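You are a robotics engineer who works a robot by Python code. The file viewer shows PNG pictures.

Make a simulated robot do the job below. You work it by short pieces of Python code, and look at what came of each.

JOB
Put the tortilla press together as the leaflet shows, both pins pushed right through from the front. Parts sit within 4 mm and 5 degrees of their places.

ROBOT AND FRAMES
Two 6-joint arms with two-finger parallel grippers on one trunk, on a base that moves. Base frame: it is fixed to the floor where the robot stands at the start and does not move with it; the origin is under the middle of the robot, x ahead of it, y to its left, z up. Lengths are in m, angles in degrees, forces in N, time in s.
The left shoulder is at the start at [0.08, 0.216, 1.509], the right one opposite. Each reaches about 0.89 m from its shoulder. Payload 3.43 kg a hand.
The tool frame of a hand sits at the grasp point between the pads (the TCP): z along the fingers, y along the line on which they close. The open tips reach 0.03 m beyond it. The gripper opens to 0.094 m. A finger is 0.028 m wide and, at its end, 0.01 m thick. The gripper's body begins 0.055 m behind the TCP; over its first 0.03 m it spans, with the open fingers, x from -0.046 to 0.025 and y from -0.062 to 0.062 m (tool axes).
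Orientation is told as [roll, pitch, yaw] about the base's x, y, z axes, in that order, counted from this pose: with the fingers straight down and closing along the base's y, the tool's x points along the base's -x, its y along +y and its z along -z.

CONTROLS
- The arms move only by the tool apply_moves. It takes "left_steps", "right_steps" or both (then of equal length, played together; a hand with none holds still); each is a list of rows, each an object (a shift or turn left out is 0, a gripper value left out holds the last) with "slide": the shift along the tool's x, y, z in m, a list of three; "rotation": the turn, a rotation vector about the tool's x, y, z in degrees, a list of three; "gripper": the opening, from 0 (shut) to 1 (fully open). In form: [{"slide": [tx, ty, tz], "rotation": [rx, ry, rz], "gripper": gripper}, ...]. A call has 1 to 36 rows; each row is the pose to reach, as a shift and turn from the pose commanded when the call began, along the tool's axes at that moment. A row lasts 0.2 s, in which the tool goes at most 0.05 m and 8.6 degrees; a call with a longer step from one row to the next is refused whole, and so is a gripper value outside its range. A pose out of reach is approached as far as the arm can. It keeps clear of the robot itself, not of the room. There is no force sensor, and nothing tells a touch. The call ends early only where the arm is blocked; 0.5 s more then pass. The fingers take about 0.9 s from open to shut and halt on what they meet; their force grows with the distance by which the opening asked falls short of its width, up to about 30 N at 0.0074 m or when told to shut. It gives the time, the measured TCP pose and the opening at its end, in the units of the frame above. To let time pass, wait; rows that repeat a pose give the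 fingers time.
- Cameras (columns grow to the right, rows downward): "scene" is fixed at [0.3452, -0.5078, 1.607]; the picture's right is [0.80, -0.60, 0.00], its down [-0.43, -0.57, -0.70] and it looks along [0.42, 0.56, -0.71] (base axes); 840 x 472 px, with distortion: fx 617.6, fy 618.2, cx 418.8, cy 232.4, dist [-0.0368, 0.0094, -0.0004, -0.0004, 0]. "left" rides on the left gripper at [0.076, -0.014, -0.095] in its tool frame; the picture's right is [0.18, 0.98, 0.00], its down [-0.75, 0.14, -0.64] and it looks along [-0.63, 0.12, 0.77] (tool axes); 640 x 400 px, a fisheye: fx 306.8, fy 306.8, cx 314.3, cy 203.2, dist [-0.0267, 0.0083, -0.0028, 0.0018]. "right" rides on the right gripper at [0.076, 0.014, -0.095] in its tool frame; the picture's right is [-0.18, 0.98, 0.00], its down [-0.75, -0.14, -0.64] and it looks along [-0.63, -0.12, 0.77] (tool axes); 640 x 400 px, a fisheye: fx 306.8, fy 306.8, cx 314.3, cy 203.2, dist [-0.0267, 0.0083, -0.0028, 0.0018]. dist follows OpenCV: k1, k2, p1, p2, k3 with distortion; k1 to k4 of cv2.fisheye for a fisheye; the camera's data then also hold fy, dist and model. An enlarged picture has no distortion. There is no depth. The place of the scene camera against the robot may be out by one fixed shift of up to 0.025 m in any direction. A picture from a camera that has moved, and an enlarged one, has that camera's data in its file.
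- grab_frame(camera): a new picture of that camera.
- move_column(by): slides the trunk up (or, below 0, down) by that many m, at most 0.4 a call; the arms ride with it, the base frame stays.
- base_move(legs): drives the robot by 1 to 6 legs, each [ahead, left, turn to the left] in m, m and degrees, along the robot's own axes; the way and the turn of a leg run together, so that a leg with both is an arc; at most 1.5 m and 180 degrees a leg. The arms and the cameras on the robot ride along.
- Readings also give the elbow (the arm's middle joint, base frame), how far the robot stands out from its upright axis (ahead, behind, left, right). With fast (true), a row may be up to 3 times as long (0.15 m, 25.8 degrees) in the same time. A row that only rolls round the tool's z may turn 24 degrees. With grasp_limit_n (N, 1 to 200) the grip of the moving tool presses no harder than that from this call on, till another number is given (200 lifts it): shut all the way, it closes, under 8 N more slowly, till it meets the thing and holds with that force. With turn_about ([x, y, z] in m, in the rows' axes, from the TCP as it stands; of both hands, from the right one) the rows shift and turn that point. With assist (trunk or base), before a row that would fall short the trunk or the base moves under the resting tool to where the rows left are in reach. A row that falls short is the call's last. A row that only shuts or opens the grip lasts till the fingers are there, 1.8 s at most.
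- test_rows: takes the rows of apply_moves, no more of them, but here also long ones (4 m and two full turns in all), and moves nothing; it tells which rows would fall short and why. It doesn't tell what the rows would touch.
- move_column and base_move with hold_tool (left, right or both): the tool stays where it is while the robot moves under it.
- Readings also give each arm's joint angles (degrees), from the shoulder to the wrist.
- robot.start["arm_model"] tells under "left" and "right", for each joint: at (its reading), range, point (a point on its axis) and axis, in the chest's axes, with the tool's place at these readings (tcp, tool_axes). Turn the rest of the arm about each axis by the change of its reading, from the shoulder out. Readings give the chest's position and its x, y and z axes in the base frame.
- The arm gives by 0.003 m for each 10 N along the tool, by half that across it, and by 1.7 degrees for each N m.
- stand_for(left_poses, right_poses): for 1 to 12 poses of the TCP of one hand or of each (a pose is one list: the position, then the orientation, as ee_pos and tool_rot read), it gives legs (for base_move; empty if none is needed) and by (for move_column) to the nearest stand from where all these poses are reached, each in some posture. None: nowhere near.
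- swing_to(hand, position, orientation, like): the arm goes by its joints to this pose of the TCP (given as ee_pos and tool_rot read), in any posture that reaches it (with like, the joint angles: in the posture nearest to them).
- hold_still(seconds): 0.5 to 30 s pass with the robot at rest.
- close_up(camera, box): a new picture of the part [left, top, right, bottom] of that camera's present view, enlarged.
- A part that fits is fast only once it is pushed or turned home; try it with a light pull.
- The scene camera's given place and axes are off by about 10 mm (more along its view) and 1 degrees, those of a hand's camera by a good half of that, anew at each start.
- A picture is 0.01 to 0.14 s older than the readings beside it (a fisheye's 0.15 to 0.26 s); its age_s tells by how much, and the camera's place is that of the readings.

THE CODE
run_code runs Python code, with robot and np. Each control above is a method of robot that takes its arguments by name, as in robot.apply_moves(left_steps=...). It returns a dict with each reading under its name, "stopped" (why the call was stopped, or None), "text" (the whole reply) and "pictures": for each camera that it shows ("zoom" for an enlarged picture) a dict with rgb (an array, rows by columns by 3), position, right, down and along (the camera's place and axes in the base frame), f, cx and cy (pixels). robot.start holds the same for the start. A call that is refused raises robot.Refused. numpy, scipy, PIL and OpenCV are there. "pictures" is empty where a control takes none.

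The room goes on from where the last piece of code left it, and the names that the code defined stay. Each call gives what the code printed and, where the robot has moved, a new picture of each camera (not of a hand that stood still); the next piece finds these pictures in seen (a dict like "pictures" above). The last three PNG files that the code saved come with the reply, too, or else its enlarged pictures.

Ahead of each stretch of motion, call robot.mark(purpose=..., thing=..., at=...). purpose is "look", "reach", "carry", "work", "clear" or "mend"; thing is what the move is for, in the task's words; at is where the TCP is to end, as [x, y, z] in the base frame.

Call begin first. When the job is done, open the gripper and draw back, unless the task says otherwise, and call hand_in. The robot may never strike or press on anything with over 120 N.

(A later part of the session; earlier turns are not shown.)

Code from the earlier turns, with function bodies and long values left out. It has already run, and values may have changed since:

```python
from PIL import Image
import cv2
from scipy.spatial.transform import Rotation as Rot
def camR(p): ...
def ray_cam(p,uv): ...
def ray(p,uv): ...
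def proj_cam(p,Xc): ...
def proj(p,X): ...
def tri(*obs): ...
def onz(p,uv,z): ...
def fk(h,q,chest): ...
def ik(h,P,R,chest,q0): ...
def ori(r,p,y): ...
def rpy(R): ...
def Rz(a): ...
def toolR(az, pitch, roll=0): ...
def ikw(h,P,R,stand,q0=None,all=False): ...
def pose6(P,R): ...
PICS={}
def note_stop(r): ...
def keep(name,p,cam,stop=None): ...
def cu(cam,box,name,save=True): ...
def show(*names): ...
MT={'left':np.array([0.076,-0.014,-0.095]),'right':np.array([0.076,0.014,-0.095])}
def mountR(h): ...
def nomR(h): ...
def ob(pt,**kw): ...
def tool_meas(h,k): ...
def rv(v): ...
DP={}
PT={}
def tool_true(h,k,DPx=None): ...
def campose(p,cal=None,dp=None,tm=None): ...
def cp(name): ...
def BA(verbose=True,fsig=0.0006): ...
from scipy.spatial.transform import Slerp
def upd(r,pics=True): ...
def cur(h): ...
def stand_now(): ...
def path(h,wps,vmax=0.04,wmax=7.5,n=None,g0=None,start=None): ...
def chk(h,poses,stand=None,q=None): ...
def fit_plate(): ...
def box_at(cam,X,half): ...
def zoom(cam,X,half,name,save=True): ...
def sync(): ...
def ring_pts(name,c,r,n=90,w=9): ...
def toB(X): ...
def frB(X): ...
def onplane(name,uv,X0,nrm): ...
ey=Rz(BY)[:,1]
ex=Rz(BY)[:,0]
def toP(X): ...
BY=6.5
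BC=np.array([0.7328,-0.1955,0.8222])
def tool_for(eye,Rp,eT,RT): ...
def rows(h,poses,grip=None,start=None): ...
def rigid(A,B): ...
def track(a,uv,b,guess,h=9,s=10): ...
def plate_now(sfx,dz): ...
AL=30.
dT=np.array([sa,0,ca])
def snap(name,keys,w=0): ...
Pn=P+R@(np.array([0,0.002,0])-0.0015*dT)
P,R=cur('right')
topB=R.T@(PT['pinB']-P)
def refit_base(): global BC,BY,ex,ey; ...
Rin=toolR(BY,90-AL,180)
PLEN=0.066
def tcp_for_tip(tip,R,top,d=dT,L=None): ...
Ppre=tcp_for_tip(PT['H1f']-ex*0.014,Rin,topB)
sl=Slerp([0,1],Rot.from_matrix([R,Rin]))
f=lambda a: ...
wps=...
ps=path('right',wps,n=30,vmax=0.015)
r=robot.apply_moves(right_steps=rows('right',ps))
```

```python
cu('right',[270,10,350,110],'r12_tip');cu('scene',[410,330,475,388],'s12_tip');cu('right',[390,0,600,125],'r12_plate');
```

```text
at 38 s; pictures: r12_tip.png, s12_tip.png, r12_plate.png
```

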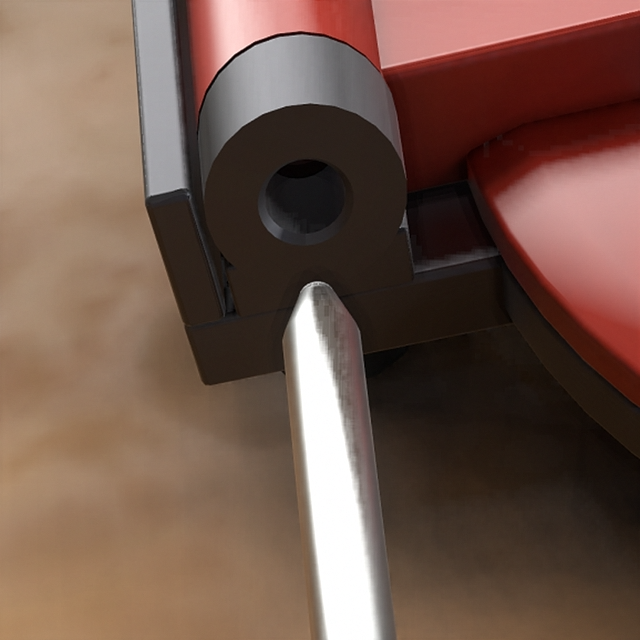

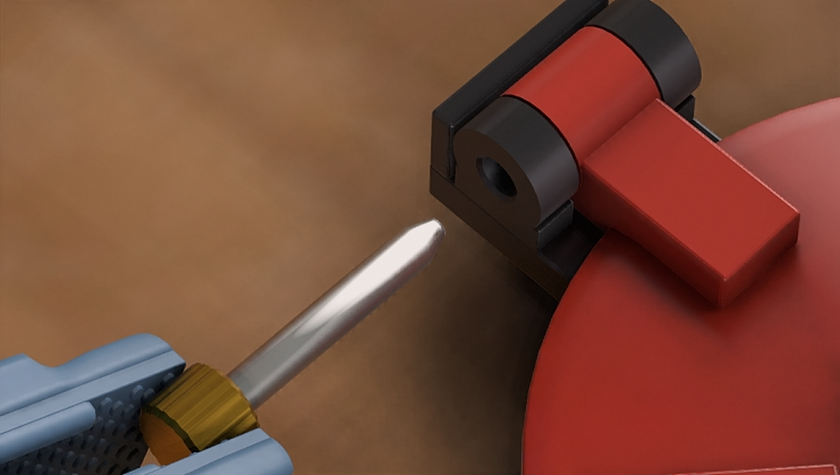

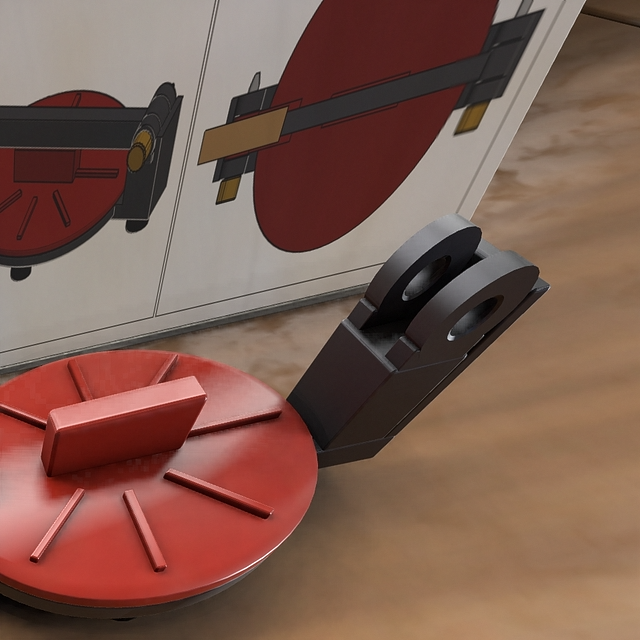

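```python
ob('H1f',r12_tip=(306,202),s12_tip=(496,176));ob('W1f',r12_tip=(146,199),s12_tip=(433,112));ob('F1',r12_tip=(205,385),s12_tip=(430,191));ob('H2f',r12_plate=(475,318));ob('H2b',r12_plate=(426,277));ob('LFc',r12_plate=(157,316));ob('W1b',r12_pin=(213,13))
BA()
refit_base()
def plane_of(name,a,b):
    p=cp(name);o,d1=ray(p,a);_,d2=ray(p,b);n=np.cross(d1,d2);return o,n/np.linalg.norm(n)
def axis_of(A,B,H):
    (o1,n1),(o2,n2)=plane_of(*A),plane_of(*B);d=np.cross(n1,n2);d/=np.linalg.norm(d);d*=np.sign(d@ex)
    X=np.linalg.solve(np.array([n1,n2,ex]),[n1@o1,n2@o2,ex@H]);return X,d
tip,e=tri((cp('r12_tip'),(315,288)),(cp('s12_tip'),(438,226)));H=PT['H1f']
print('tip rel hole',(tip-H)@Rz(BY)*1000,e)
Xa,d=axis_of(('r12_tip',(322,340),(352,630)),('s12_tip',(242.5,391.5),(415,247.5)),H);print('axis at face',(Xa-H)@Rz(BY)*1000,'dir',np.degrees(d@Rz(BY))[1:])
P,R=cur('right');print('tip in tool',R.T@(tip-P),'len',np.linalg.norm(R.T@(tip-P)-topB),'tool axis dir',np.degrees((R@dT)@Rz(BY))[1:])
o,dd=ray(cp('r12_pin'),(349,516));print('head top in tool (y=0)',R.T@(o+dd*((P-o)@R[:,1])/(dd@R[:,1])-P),R.T@(tri((cp('r12_pin'),(349,516)),(cp('s12_tip'),(165,436)))[0]-P))
```

```text
scene [-1.6234 20.1665 -8.1224] [0.8047 0.3213 0.7901] sd [1.7 1.3 1.7] [0.1  0.1  0.09]
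left [ 0.5775 -0.9549 -4.3829] [-0.4707 -0.2588 -0.4285] sd [0.5 0.3 0.8] [0.11 0.09 0.08]
right [-4.1042 -4.6098  3.1625] [-0.6597  0.1551 -0.1027] sd [0.4 0.2 0.7] [0.09 0.07 0.08]
finger off [-0.2791  0.7422 -0.4055] cost 89.92054963474962 249
('left', 0) [-0.3 -0.1  0.5] [-0.07 -0.03  0.02]
('left', 1) [ 2.1 -2.  -0.5] [ 0.02  0.04 -0.04]
('left', 2) [-0.9  0.5  0. ] [0.03 0.03 0.05]
('left', 3) [1.4 0.6 0.6] [-0.01  0.   -0.04]
('left', 9) [0.1 0.1 0.1] [ 0. -0.  0.]
('right', 0) [-0.   0.1 -0.1] [-0.01  0.01  0.  ]
('right', 1) [ 0.9 -0.9 -0.5] [-0.01  0.02 -0.06]
('right', 2) [-1.  -0.1 -0.4] [-0.08 -0.01  0.04]
('right', 3) [ 0.6 -0.8  0.6] [ 0.01 -0.03 -0.03]
('right', 5) [0.2 0.5 0.4] [ 0.03 -0.01  0.06]
('right', 9) [-1.9  1.6 -0.4] [0.01 0.01 0.03]
('right', 10) [-0.8 -1.3 -0.3] [-0.    0.01  0.01]
('right', 11) [ 0.6  0.5 -0.4] [ 0.01 -0.02 -0.01]
('right', 12) [-0.6  0.6  0.4] [ 0.02  0.01 -0.01]
worst [('pinB', 'r11_pin', np.float64(0.66), np.float64(2.3)), ('C2b', 'r2_pins', np.float64(0.92), np.float64(2.0)), ('pinB', 'r1_pins', np.float64(0.8), np.float64(2.0)), ('LFh', 'l1_leaf', np.float64(1.03), np.float64(1.9)), ('LFh', 'l0_leaf', np.float64(1.41), np.float64(1.9)), ('hA', 'r2_pins', np.float64(0.93), np.float64(1.9)), ('pinB', 'z10', np.float64(0.7), np.float64(1.8)), ('F1', 'r9_fork', np.float64(0.72), np.float64(1.6))]
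6.567418426245354 [ 0.733  -0.1958  0.8235]
tip rel hole [-15.9643  -0.5513   2.6025] [0.0004 0.0004]
axis at face [ 0.     -0.4078  0.3385] dir [-0.7289  0.3147]
tip in tool [0.0378 0.0005 0.0769] len 0.06467868380146735 tool axis dir [-0.3534  0.3353]
head top in tool (y=0) [ 0.0041 -0.      0.0222] [0.0082 0.0003 0.0164]
at 38 s; pictures: none, as the robot has not moved
```

```python
def overlay_cyl(name,X,d,r,s0,s1,out,extra=None,scale=1.5):
    p=cp(name);im=cv2.resize(p['rgb'],None,fx=scale,fy=scale,interpolation=cv2.INTER_CUBIC).copy()
    n=np.cross(d,X-p['position']);n/=np.linalg.norm(n)
    for sg in(-1,1):
        uv=(proj(p,[X+d*s+sg*r*n for s in np.linspace(s0,s1,14)])+.5)*scale-.5
        for q in uv: cv2.circle(im,tuple(int(round(v*16)) for v in q),24,(0,255,0),-1,cv2.LINE_AA,4)
    for C,nrm,rad in extra or []:
        a=np.cross(nrm,[0,0,1.]);a/=np.linalg.norm(a);b=np.cross(nrm,a)
        uv=(proj(p,[C+rad*(np.cos(t)*a+np.sin(t)*b) for t in np.linspace(0,2*np.pi,20,endpoint=False)])+.5)*scale-.5
        for q in uv: cv2.circle(im,tuple(int(round(v*16)) for v in q),20,(0,255,255),-1,cv2.LINE_AA,4)
    Image.fromarray(im).save(out+'.png')
print('by hand model',((P+R@(np.array([0.0041,0,0.0222])+dT*0.065))-H)@Rz(BY)*1000)
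for n in('r12_tip','s12_tip'): overlay_cyl(n,Xa,d,0.0039,-0.066,0.0,'ov_'+n,[(H,ex,0.0053),(H,ex,0.0112),(Xa-d*0.0145,ex,0.0015)])
```

```text
by hand model [-15.1359  -0.0628   0.7804]
at 38 s; pictures: ov_r12_tip.png, ov_s12_tip.png
```

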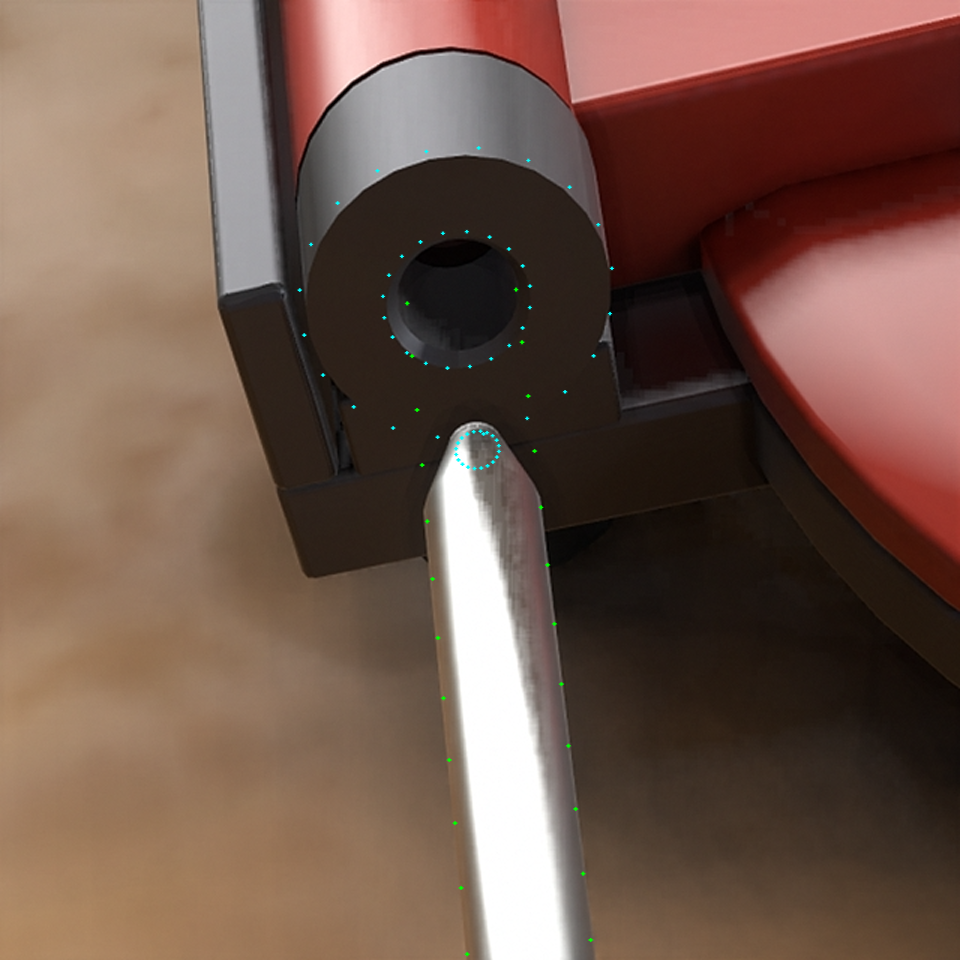

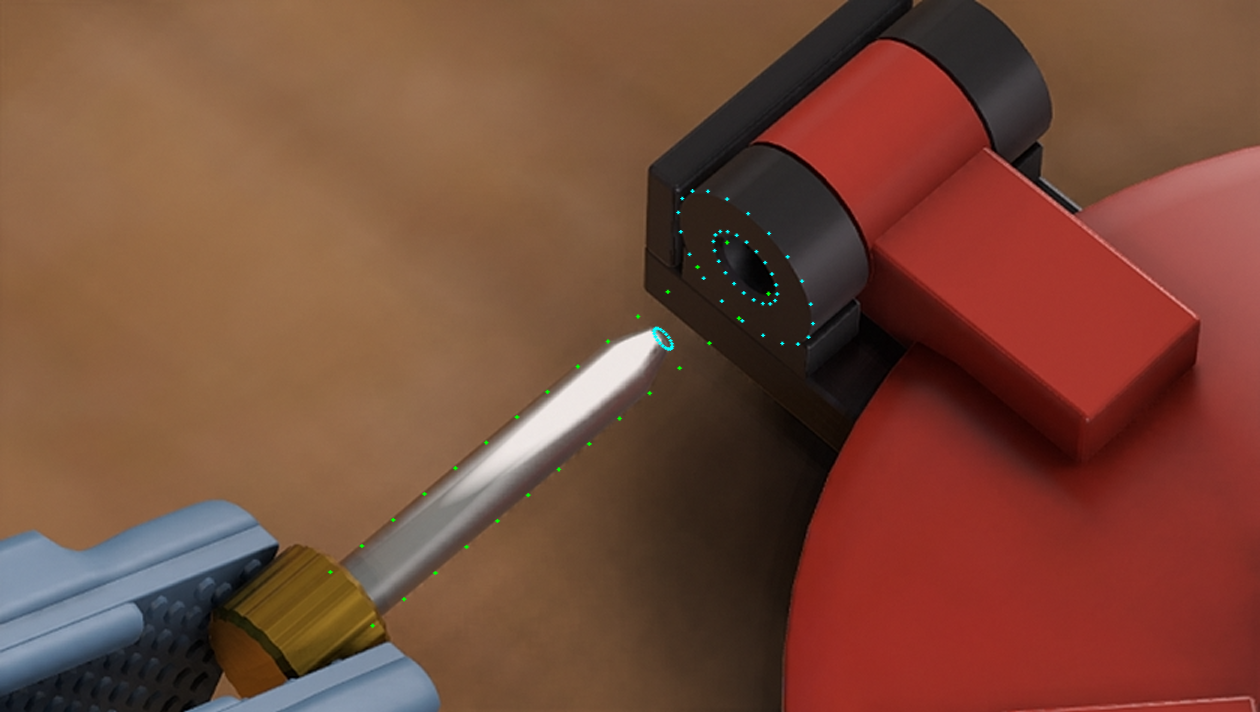

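```python
P,R=cur('right');tipT=np.array([0.0041,0,0.0222])+dT*0.065
tip0=P+R@tipT;Rn=Rz(0.45)@R
ps=[]
for a,s in[(0.5,0.003),(1,0.008),(1,0.013),(1,0.018),(1,0.023),(1,0.028),(1,0.033),(1,0.036)]:
    Ri=Rz(0.45*a)@R;ps.append((tip0+ex*s+a*(ey*0.0002+[0,0,-0.0006])-Ri@tipT,Ri))
robot.mark(purpose='work',thing='first pin',at=(P+ex*0.067).tolist())
r=robot.apply_moves(right_steps=rows('right',ps));upd(r);sync()
cu('right',[255,30,375,175],'r13_pin');cu('scene',[410,322,490,388],'s13_tip');
snap('s13_tip',['H1f','W1f','F1'])
```

```text
stop 13 t 40.3 stopped None
  left [0.7851, 0.3302, 0.8829] [0.0, -7.7, 4.7] open 0.052 [12.9, 43.9, 0.0, 56.5, 2.4, -93.1, -18.0]
  right [0.6354, -0.1064, 0.8422] [0.0, 60.5, -173.3] open 0.0165 [-39.0, -14.0, 0.0, 111.3, -45.7, -54.9, -125.3]
s13_tip {'H1f': array([433., 213.]), 'W1f': array([378., 155.]), 'F1': array([375., 225.])}
at 40 s; pictures: scene, right, r13_pin.png, s13_tip.png
```

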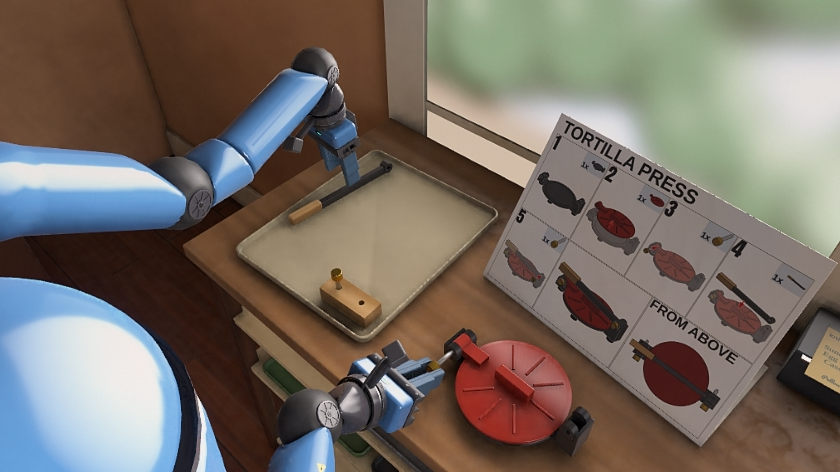

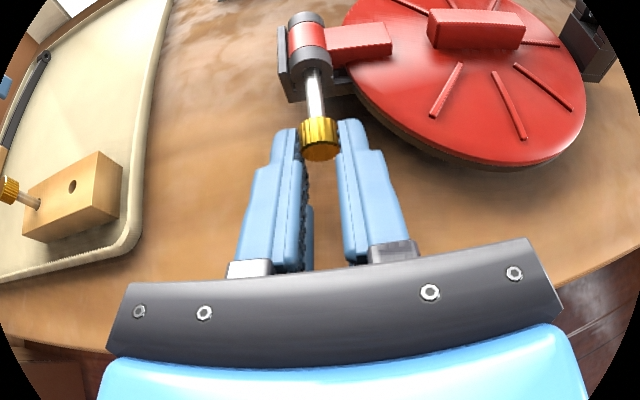

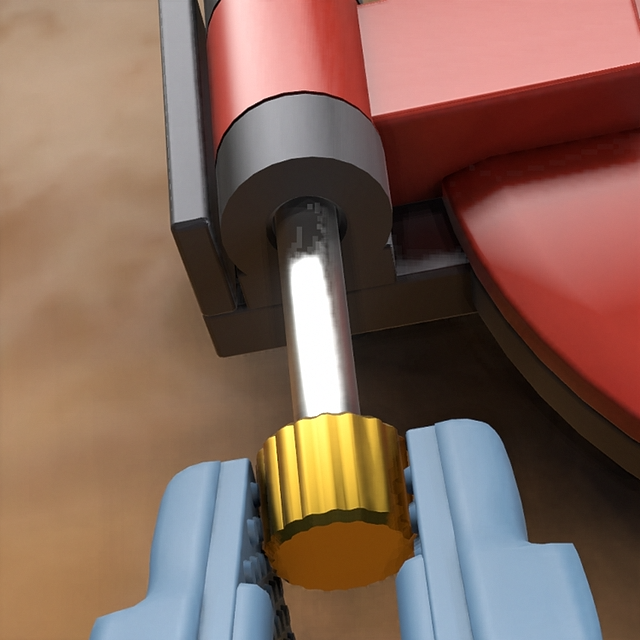

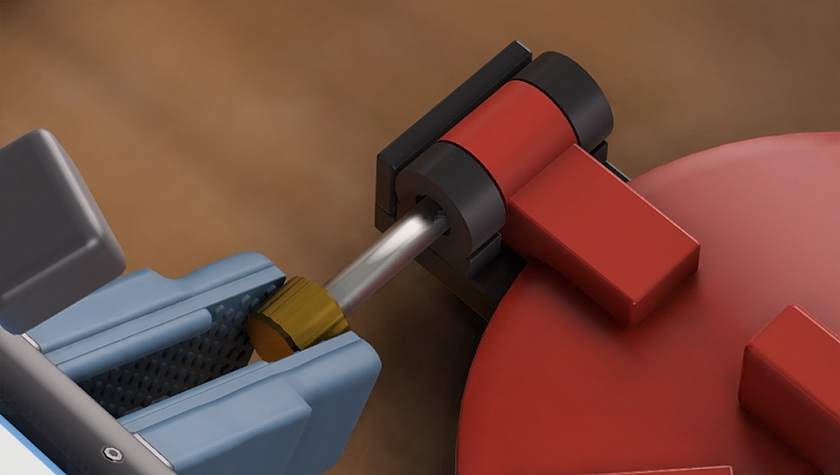

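```python
ob('W1f',r13_pin=(171,227),s13_tip=(378,155));ob('F1',r13_pin=(219,357))
cu('right',[240,0,600,170],'r13_all');
BA(False)
P,R=cur('right');top=np.array([0.0041,0,0.0222]);under=P+R@(top+dT*0.0127)
print('underside rel hole',(under-PT['H1f'])@Rz(BY)*1000,DP[('right',13)][:3])
p=cp('s13_tip');o,dd=ray(p,(338,299));w=o-PT['H1f'];A_=np.array([ex,-dd]).T;print('scene: underside along axis',np.linalg.lstsq(A_,w,rcond=None)[0][0])
```

```text
underside rel hole [-33.2889  -0.3174  -1.3554] [-0.0007 -0.0001 -0.0007]
scene: underside along axis -0.028654570409295615
at 40 s; pictures: r13_all.png
```

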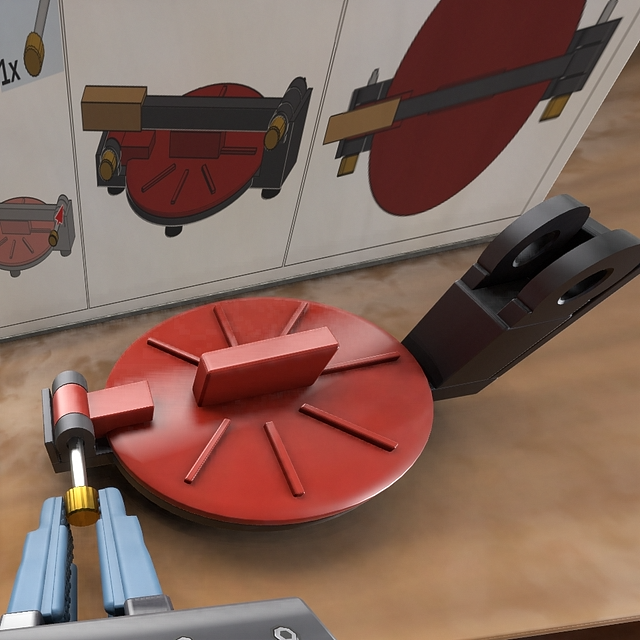

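```python
P,R=cur('right')
ps=[(P+ex*s,R) for s in(0.004,0.009,0.014,0.019,0.024,0.028,0.0305,0.032)]
robot.mark(purpose='work',thing='first pin',at=(P+ex*0.032).tolist())
r=robot.apply_moves(right_steps=rows('right',ps));upd(r);sync()
cu('right',[255,30,375,175],'r14_pin');cu('scene',[410,322,490,388],'s14_tip');cu('scene',[440,315,600,462],'s14_base')
```

```text
stop 14 t 42.3 stopped None
  left [0.785, 0.3302, 0.883] [0.0, -7.7, 4.7] open 0.052 [12.9, 43.9, 0.0, 56.5, 2.4, -93.1, -18.0]
  right [0.6661, -0.104, 0.842] [0.1, 60.3, -173.1] open 0.0165 [-34.8, -10.2, 0.0, 108.0, -42.5, -52.4, -129.6]
at 42 s; pictures: scene, right, r14_pin.png, s14_tip.png, s14_base.png
```

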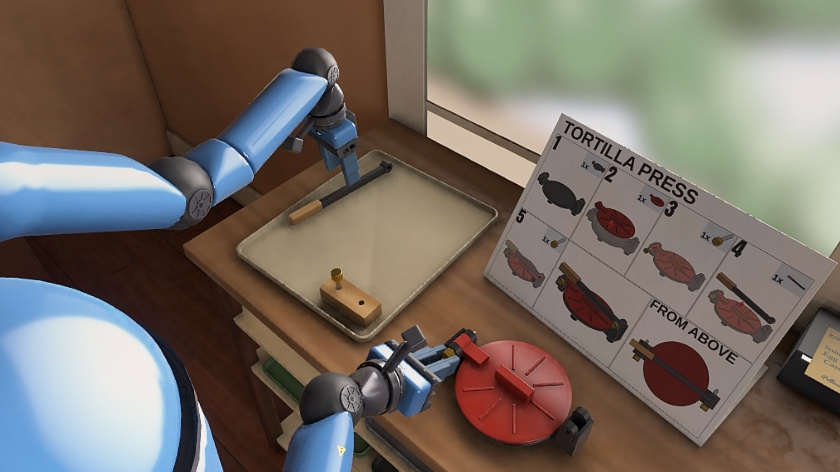

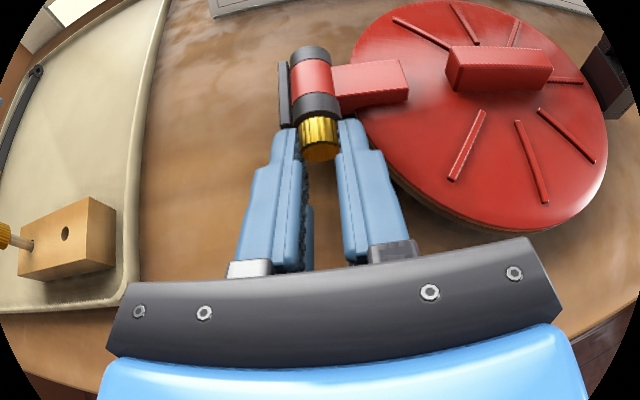

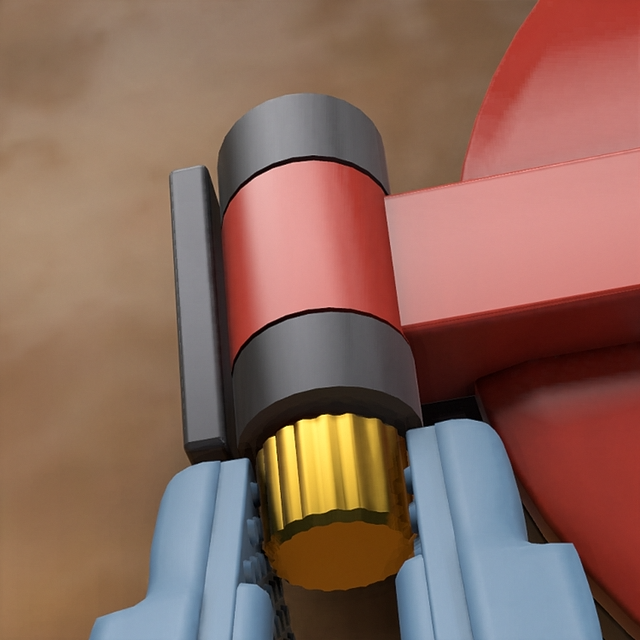

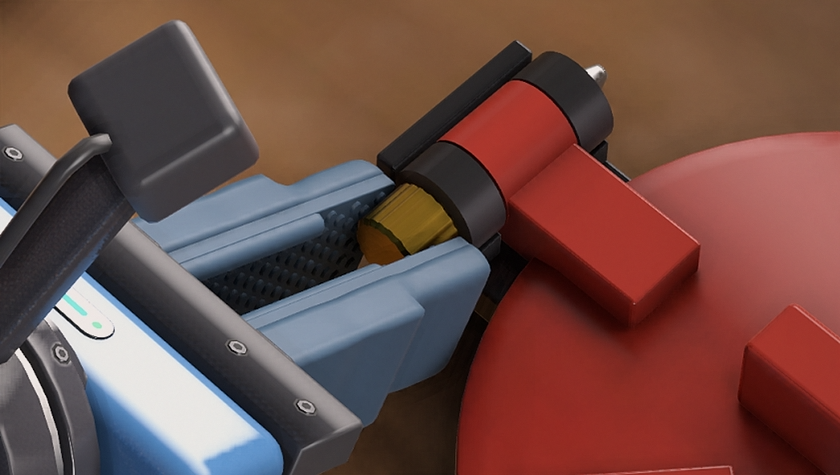

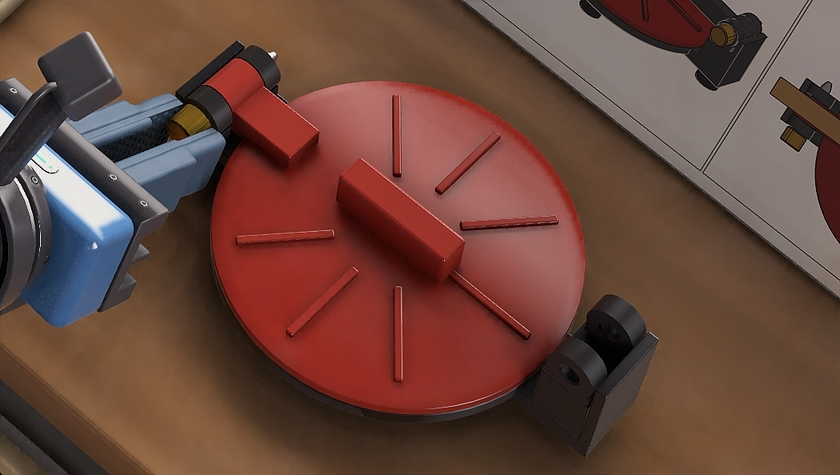

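```python
cu('right',[295,95,345,140],'r14_gap');cu('scene',[440,325,485,362],'s14_gap')
P,R=cur('right');ax=P+R@top
def along(name,uv,hgt,base):
    X=onz(cp(name),uv,base[2]+hgt);return (X-base)@ex
for nm,uv,hg in(('lug front top',(328,386),0.011),('lug back edge',(324,308),0.011),('head underside',(330,414),0.009),('head top',(336,515),0.009),('back lug rear',(303,94),0.011)): print(nm,round(along('r14_pin',uv,hg,ax)*1000,1))
p=cp('s14_tip');o,dd=ray(p,(602,71));print('tip beyond front face',np.linalg.lstsq(np.array([ex,-dd]).T,o-PT['H1f'],rcond=None)[0][0])
```

```text
lug front top 14.2
lug back edge 24.7
head underside 12.0
head top -0.8
back lug rear 57.1
tip beyond front face 0.051554442971387206
at 42 s; pictures: r14_gap.png, s14_gap.png
```

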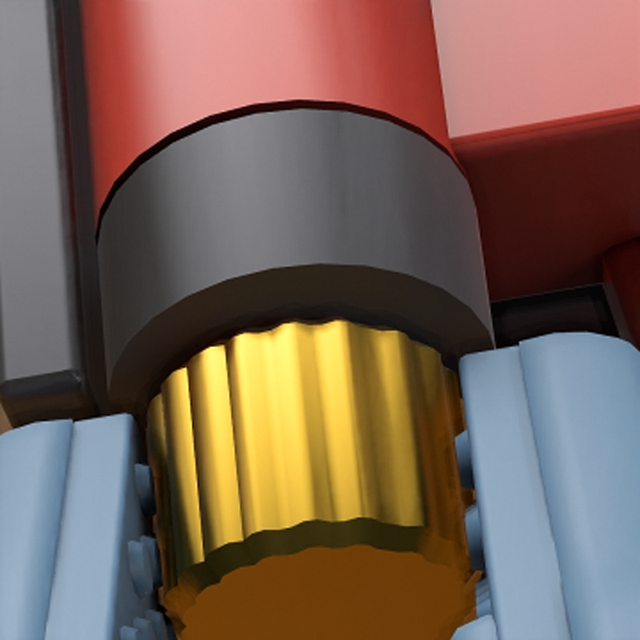

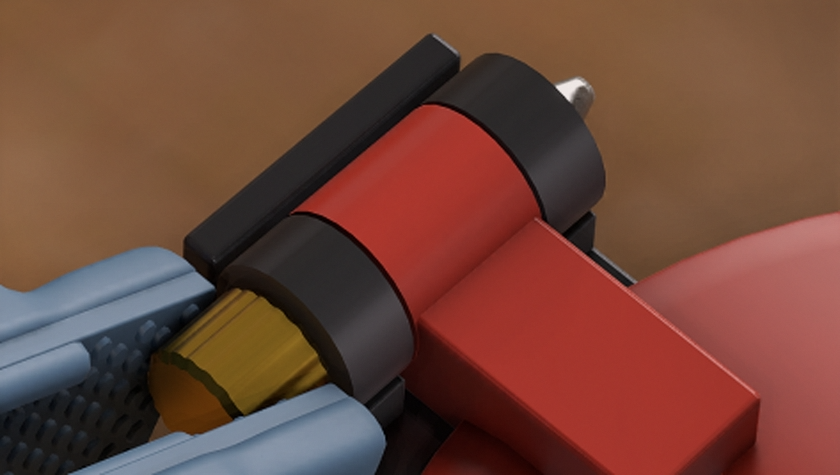

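```python
P,R=cur('right')
ps=[(P+ex*s,R) for s in(0.0013,0.0025,0.0035)]
robot.mark(purpose='work',thing='first pin',at=(P+ex*0.0035).tolist())
r=robot.apply_moves(right_steps=rows('right',ps));upd(r);sync()
cu('right',[295,95,345,140],'r15_gap');cu('scene',[440,325,485,362],'s15_gap');cu('right',[255,30,375,175],'r15_pin')
print('wall',track('s14_gap',(432,38),'s15_gap',(432,38),h=14,s=25),'tip',track('s14_gap',(583,90),'s15_gap',(583,90),h=12,s=30),'head',track('s14_gap',(170,360),'s15_gap',(170,360),h=14,s=30))
print('lug in hand cam',track('r14_gap',(310,265),'r15_gap',(310,265),h=25,s=45),'head',track('r14_gap',(320,530),'r15_gap',(320,530),h=25,s=45))
```

```text
stop 15 t 43.0 stopped None
  left [0.7827, 0.331, 0.884] [0.0, -7.8, 4.7] open 0.052 [12.9, 43.9, 0.0, 56.5, 2.4, -93.1, -18.0]
  right [0.6662, -0.104, 0.8421] [0.1, 60.1, -173.1] open 0.0165 [-34.6, -10.0, 0.0, 107.9, -42.1, -52.5, -130.0]
wall (array([431.8125,  37.8125]), 0.9998776912689209) tip (array([584.6875,  89.3125]), 0.9926031231880188) head (array([172.4375, 358.1875]), 0.9943184852600098)
lug in hand cam (array([310.5625, 275.6875]), 1.0000979900360107) head (array([319.8125, 530.0625]), 0.999586820602417)
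at 43 s; pictures: scene, r15_gap.png, s15_gap.png, r15_pin.png
```

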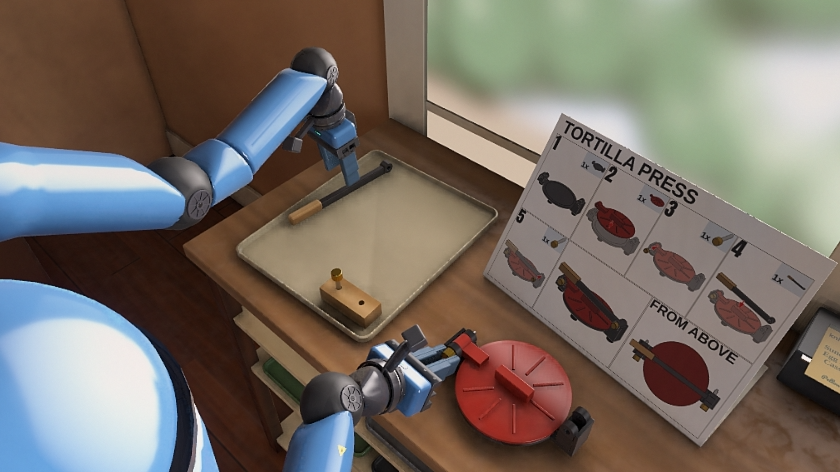

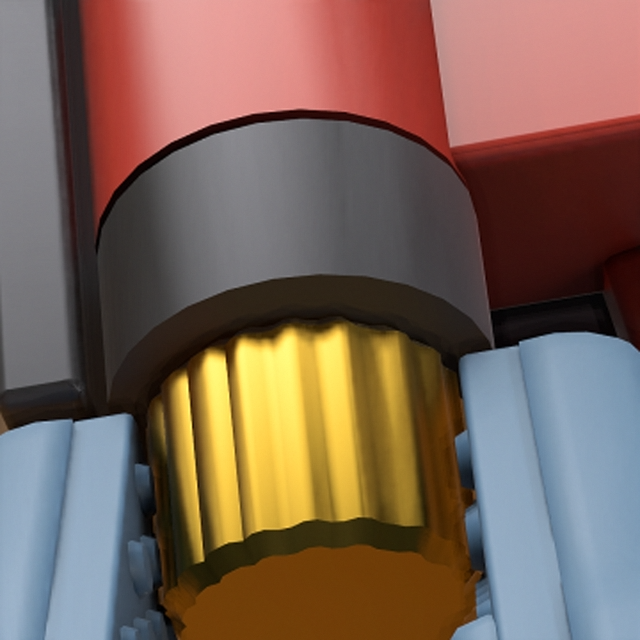

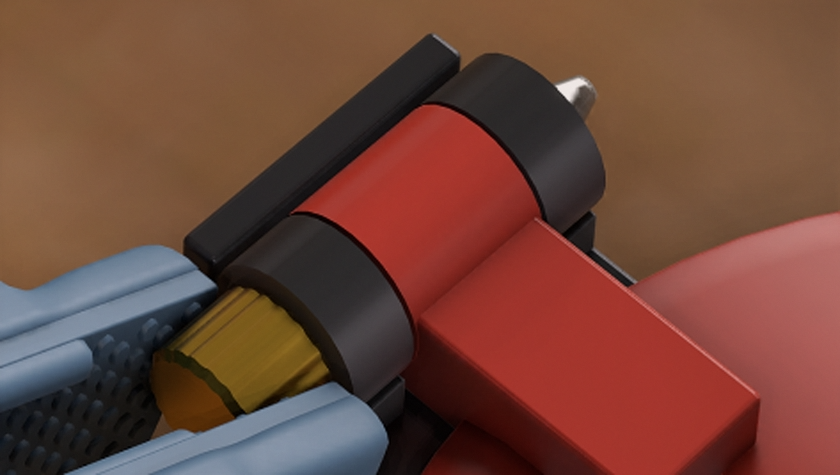

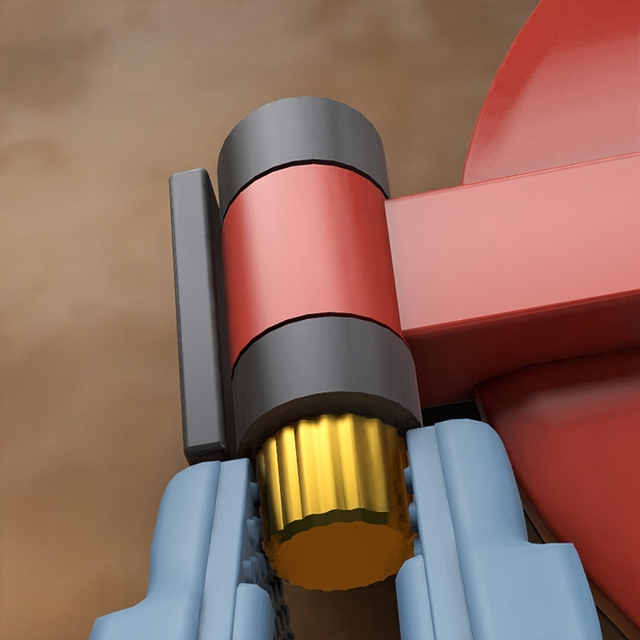

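```python
cu('scene',[620,325,680,375],'s15_plan1',False);cu('scene',[680,375,730,420],'s15_plan2',False)
LF=np.array([PT[k] for k in PT if k.startswith('LF')]);c0=LF.mean(0);n=np.linalg.svd(LF-c0)[2][2]
u=PT['LFd']-PT['LFa'];u-=n*(u@n);u/=np.linalg.norm(u);v=np.cross(n,u);v*=-np.sign(v[2])
def rect(name,C,w,h,ppm):
    gx,gy=np.meshgrid((np.arange(int(w*ppm))/ppm-w/2),(np.arange(int(h*ppm))/ppm-h/2))
    Xs=C+gx.reshape(-1,1)*u+gy.reshape(-1,1)*v;uv=proj(cp(name),Xs).astype(np.float32)
    return cv2.remap(PICS[name]['rgb'],uv[:,0].reshape(gx.shape),uv[:,1].reshape(gx.shape),cv2.INTER_CUBIC)
C1_=onplane('z4',(262,158),c0,n);C2_=onplane('z4',(538,352),c0,n);print('pin spacing on leaflet',np.linalg.norm(C1_-C2_))
a=rect('s15_plan1',C1_,0.035,0.05,14000);b=rect('s15_plan2',C2_,0.035,0.05,14000)
Image.fromarray(np.clip(np.hstack([a,b]).astype(float)*1.7,0,255).astype(np.uint8)).save('plan.png')
```

```text
pin spacing on leaflet 0.10957965044915957
at 43 s; pictures: plan.png
```

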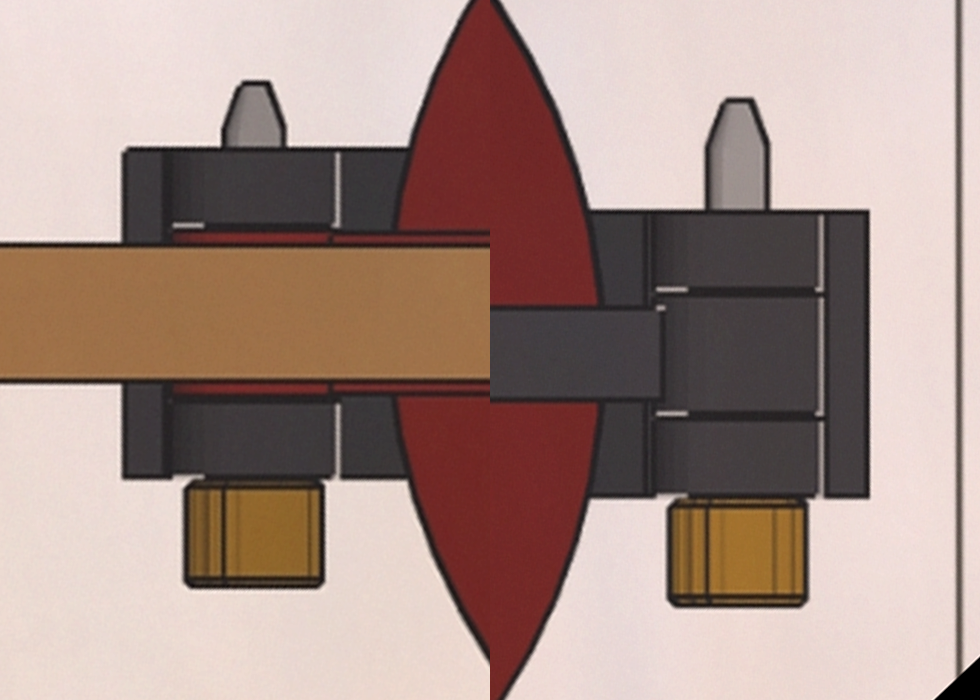

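```python
P,R=cur('right')
ps=[(P-ex*s,R) for s in(0.002,0.004,0.0055)]
robot.mark(purpose='work',thing='first pin',at=(P-ex*0.002).tolist())
r=robot.apply_moves(right_steps=rows('right',ps));upd(r);sync()
cu('right',[295,95,345,140],'r16_gap');cu('scene',[440,325,485,362],'s16_gap')
def gapcheck(k):
    print('wall',track('s15_gap',(432,38),f's{k}_gap',(432,38),h=14,s=25),'tip',track('s15_gap',(585,89),f's{k}_gap',(585,89),h=12,s=30),'head',track('s15_gap',(172,358),f's{k}_gap',(172,358),h=14,s=30))
    print('lug in hand cam',track('r15_gap',(310,275),f'r{k}_gap',(310,275),h=25,s=70),'head',track('r15_gap',(320,530),f'r{k}_gap',(320,530),h=25,s=45))
gapcheck(16)
```

```text
stop 16 t 43.9 stopped None
  left [0.7852, 0.3293, 0.8824] [0.0, -7.7, 4.7] open 0.052 [12.9, 43.9, 0.0, 56.5, 2.4, -93.1, -18.0]
  right [0.6661, -0.103, 0.8422] [0.0, 60.4, -173.2] open 0.0165 [-35.0, -10.3, 0.0, 108.0, -43.0, -52.3, -129.1]
wall (array([432.3125,  38.1875]), 1.0001537799835205) tip (array([581.6875,  89.5625]), 0.9912078976631165) head (array([167.4375, 360.5625]), 0.9936221837997437)
lug in hand cam (array([310.3125, 272.5625]), 0.9971072673797607) head (array([320.3125, 529.9375]), 0.9996033310890198)
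at 44 s; pictures: scene, r16_gap.png, s16_gap.png
```

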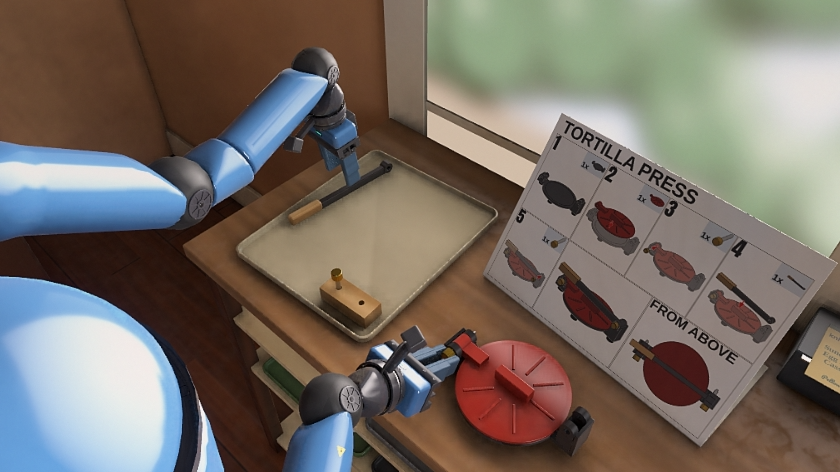

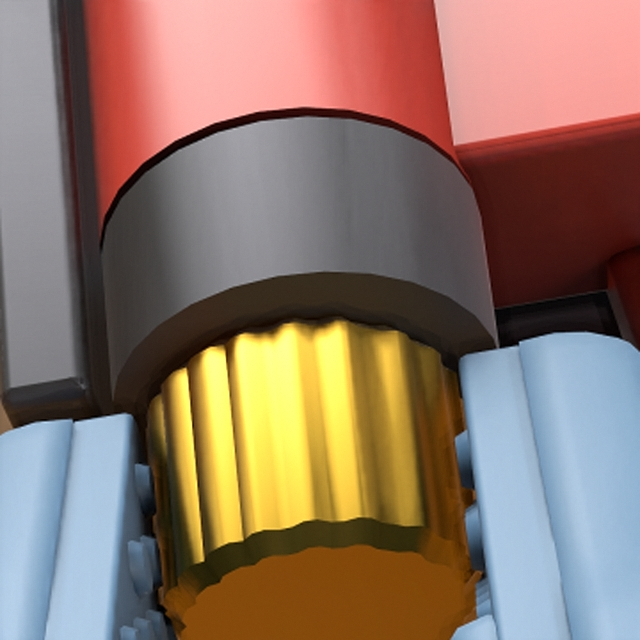

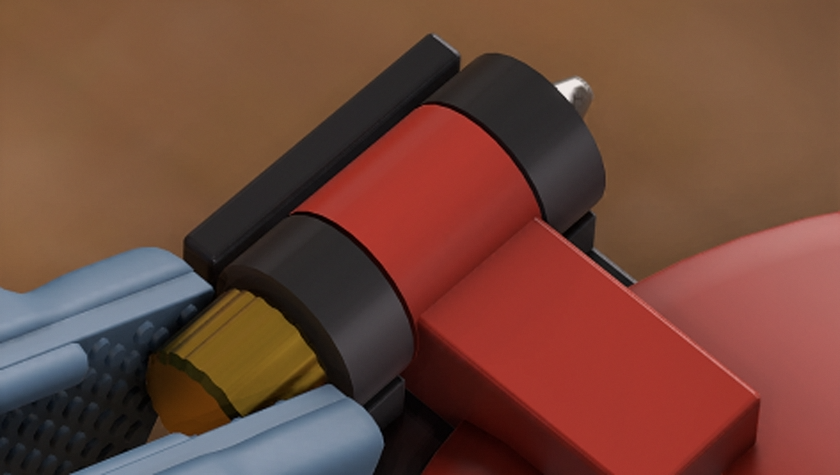

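```python
P,R=cur('right')
ps=[(P-ex*s,R) for s in(0.0013,0.0025)]
r=robot.apply_moves(right_steps=rows('right',ps));upd(r);sync()
cu('right',[295,95,345,140],'r17_gap');cu('scene',[440,325,485,362],'s17_gap');gapcheck(17)
```

```text
stop 17 t 44.6 stopped None
  left [0.785, 0.3292, 0.8825] [0.0, -7.7, 4.7] open 0.052 [12.9, 43.9, 0.0, 56.5, 2.4, -93.1, -18.0]
  right [0.662, -0.1029, 0.8428] [0.1, 60.4, -173.2] open 0.0165 [-35.4, -10.6, 0.0, 108.4, -43.1, -52.7, -128.9]
wall (array([432.3125,  38.1875]), 1.0000019073486328) tip (array([614.3125, 108.3125]), 0.5129947066307068) head (array([149.4375, 375.5625]), 0.9931567907333374)
lug in hand cam (array([297.4375, 235.5625]), 0.9967542886734009) head (array([319.8125, 530.1875]), 0.9994440078735352)
at 45 s; pictures: scene, right, r17_gap.png, s17_gap.png
```

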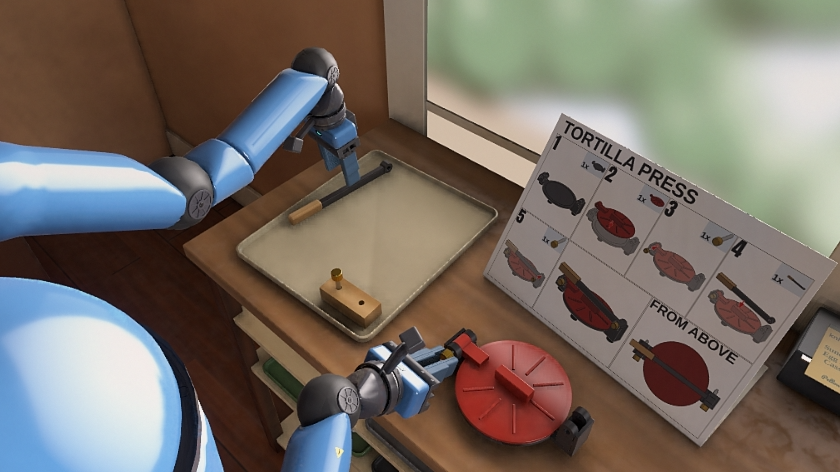

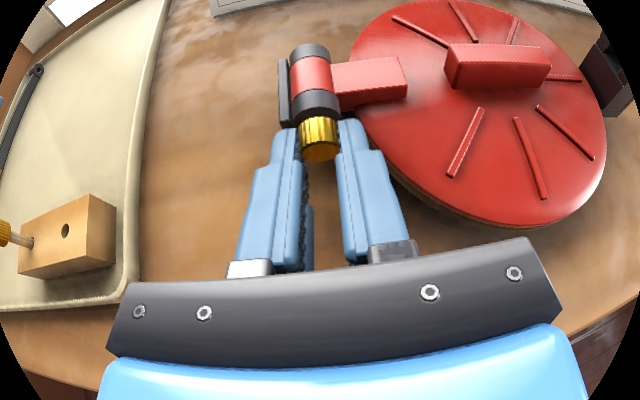

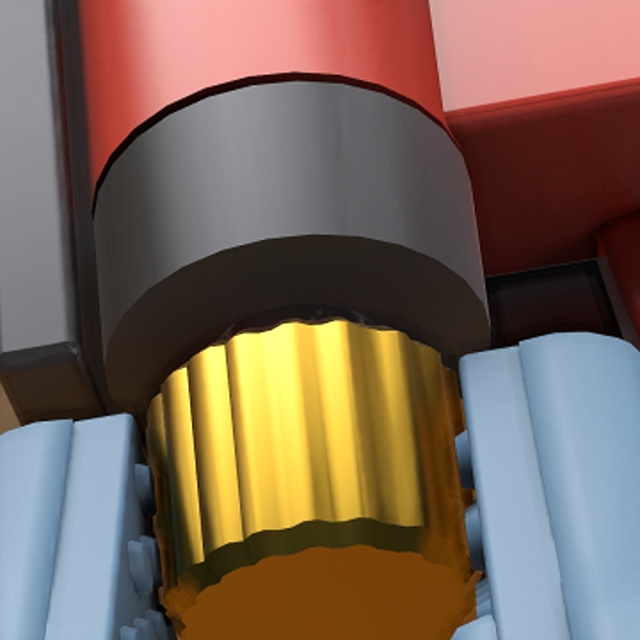

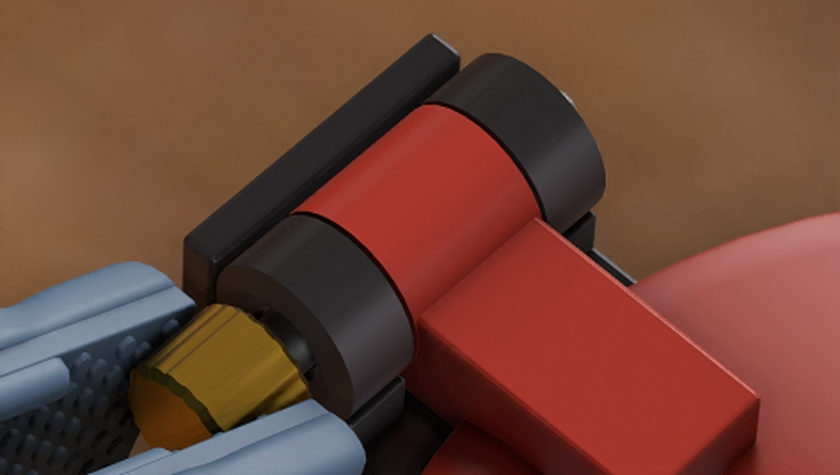

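```python
P,R=cur('right')
ps=[(P+ex*s,R) for s in(0.003,0.006,0.008,0.0095,0.0108)]
robot.mark(purpose='work',thing='first pin',at=(P+ex*0.004).tolist())
r=robot.apply_moves(right_steps=rows('right',ps));upd(r);sync()
cu('right',[295,95,345,140],'r18_gap');cu('scene',[440,325,485,362],'s18_gap');gapcheck(18)
```

```text
stop 18 t 45.8 stopped None
  left [0.7833, 0.3299, 0.8835] [0.0, -7.8, 4.7] open 0.052 [12.9, 43.9, 0.0, 56.5, 2.4, -93.1, -18.0]
  right [0.6654, -0.1025, 0.8417] [0.2, 59.9, -173.2] open 0.0165 [-34.5, -9.9, 0.0, 107.8, -42.0, -52.6, -130.2]
wall (array([432.3125,  38.1875]), 0.9999532699584961) tip (array([585.4375,  89.6875]), 0.9918166995048523) head (array([172.6875, 358.1875]), 0.9964104294776917)
lug in hand cam (array([309.9375, 275.5625]), 0.9978889226913452) head (array([319.8125, 530.1875]), 0.9997894763946533)
at 46 s; pictures: scene, right, r18_gap.png, s18_gap.png
```

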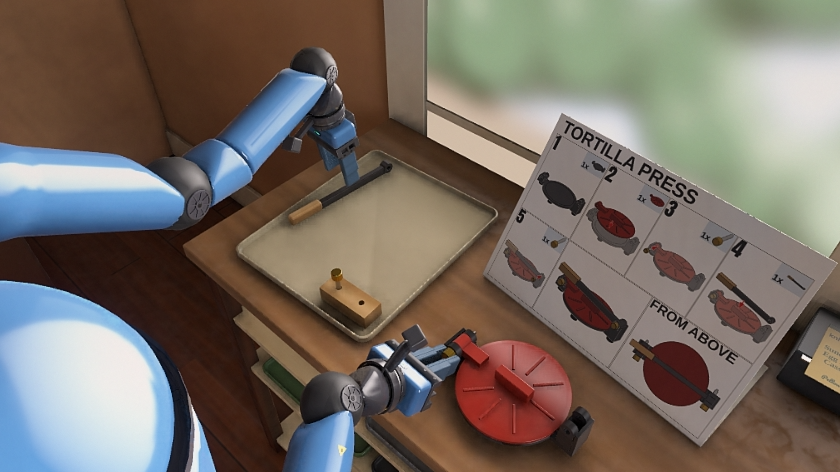

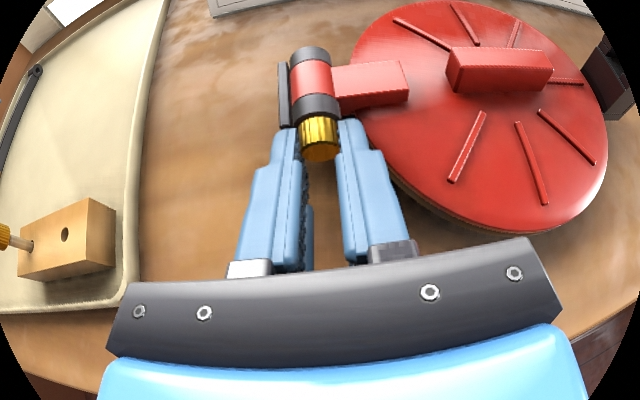

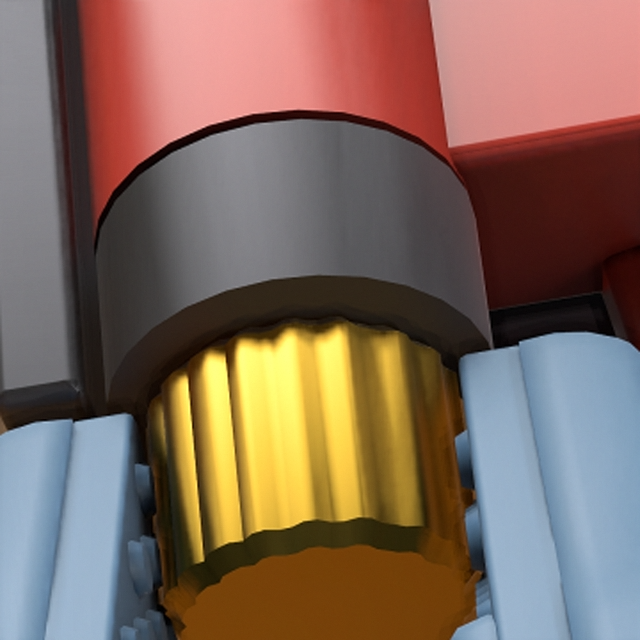

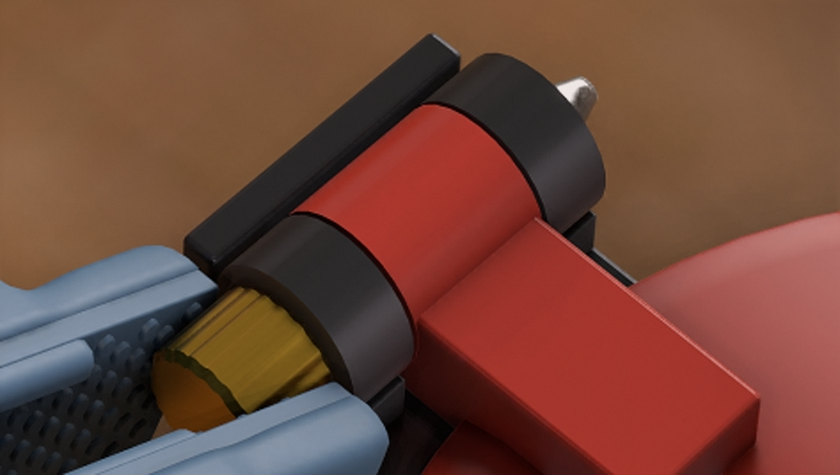

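```python
P,R=cur('right')
ps=[(P-ex*s,R) for s in(0.003,0.005,0.005,0.012,0.026,0.040)]
robot.mark(purpose='clear',thing='first pin',at=(P-ex*0.034).tolist())
r=robot.apply_moves(right_steps=rows('right',ps,grip=[None,None,0.28,0.28,0.28,0.28]));upd(r);sync()
cu('scene',[440,325,485,362],'s19_gap');cu('right',[255,0,375,145],'r19_pin');cu('left',[265,0,375,260],'l19_lever')
print('wall',track('s15_gap',(432,38),'s19_gap',(432,38),h=14,s=25),'tip',track('s15_gap',(585,89),'s19_gap',(585,89),h=12,s=30))
st=stand_now()
for phi in(-35,-25,-15,0,15,25,35):
    Rr=rv(ex*np.radians(phi))@toolR(BY,60,180);out=[]
    for s in(-0.035,0.052):
        out.append(ikw('right',PT['H2f']+ex*s-Rr@tipT,Rr,st)[:1])
    print(phi,'cam offset',(Rr@MT['right']).round(3),out)
```

```text
stop 19 t 48.1 stopped None
  left [0.7845, 0.331, 0.8836] [0.0, -7.7, 4.7] open 0.052 [12.9, 43.9, 0.0, 56.5, 2.4, -93.1, -18.0]
  right [0.6334, -0.1062, 0.8416] [0.1, 60.1, -173.0] open 0.0264 [-39.2, -14.1, 0.0, 111.4, -45.5, -55.2, -125.4]
wall (array([432.4375,  37.6875]), 1.0022053718566895) tip (array([586.3125,  90.3125]), 0.9921336770057678)
-35 cam offset [-0.05   0.048  0.101] [[array([ -13.,  -33.,    0.,  125.,  -50.,  -43., -162.])], [array([ -7., -19.,   0., 116., 139.,  43.,   6.])]]
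-25 cam offset [-0.048  0.03   0.109] [[array([  -7.,  -34.,    0.,  127.,  -36.,  -39., -167.])], [array([ -3., -19.,   0., 118., 152.,  41.,   3.])]]
-15 cam offset [-0.046  0.011  0.113] [[array([ -0., -34.,   0., 128., 161.,  35.,   4.])], []]
0 cam offset [-0.042 -0.019  0.113] [[array([ 11., -34.,   0., 129.,  11., -36., 168.])], []]
15 cam offset [-0.039 -0.048  0.106] [[array([ 21., -33.,   0., 128.,  35., -42., 156.])], [array([ 15., -19.,   0., 119.,  25., -44., 168.])]]
25 cam offset [-0.037 -0.065  0.097] [[array([ 27., -32.,   0., 126.,  47., -48., 153.])], [array([ 19., -18.,   0., 118.,  37., -46., 166.])]]
35 cam offset [-0.035 -0.081  0.085] [[array([ 33., -30.,   0., 124.,  56., -54., 153.])], [array([ 23., -17.,   0., 115.,  48., -49., 166.])]]
at 48 s; pictures: scene, right, s19_gap.png, r19_pin.png, l19_lever.png
```

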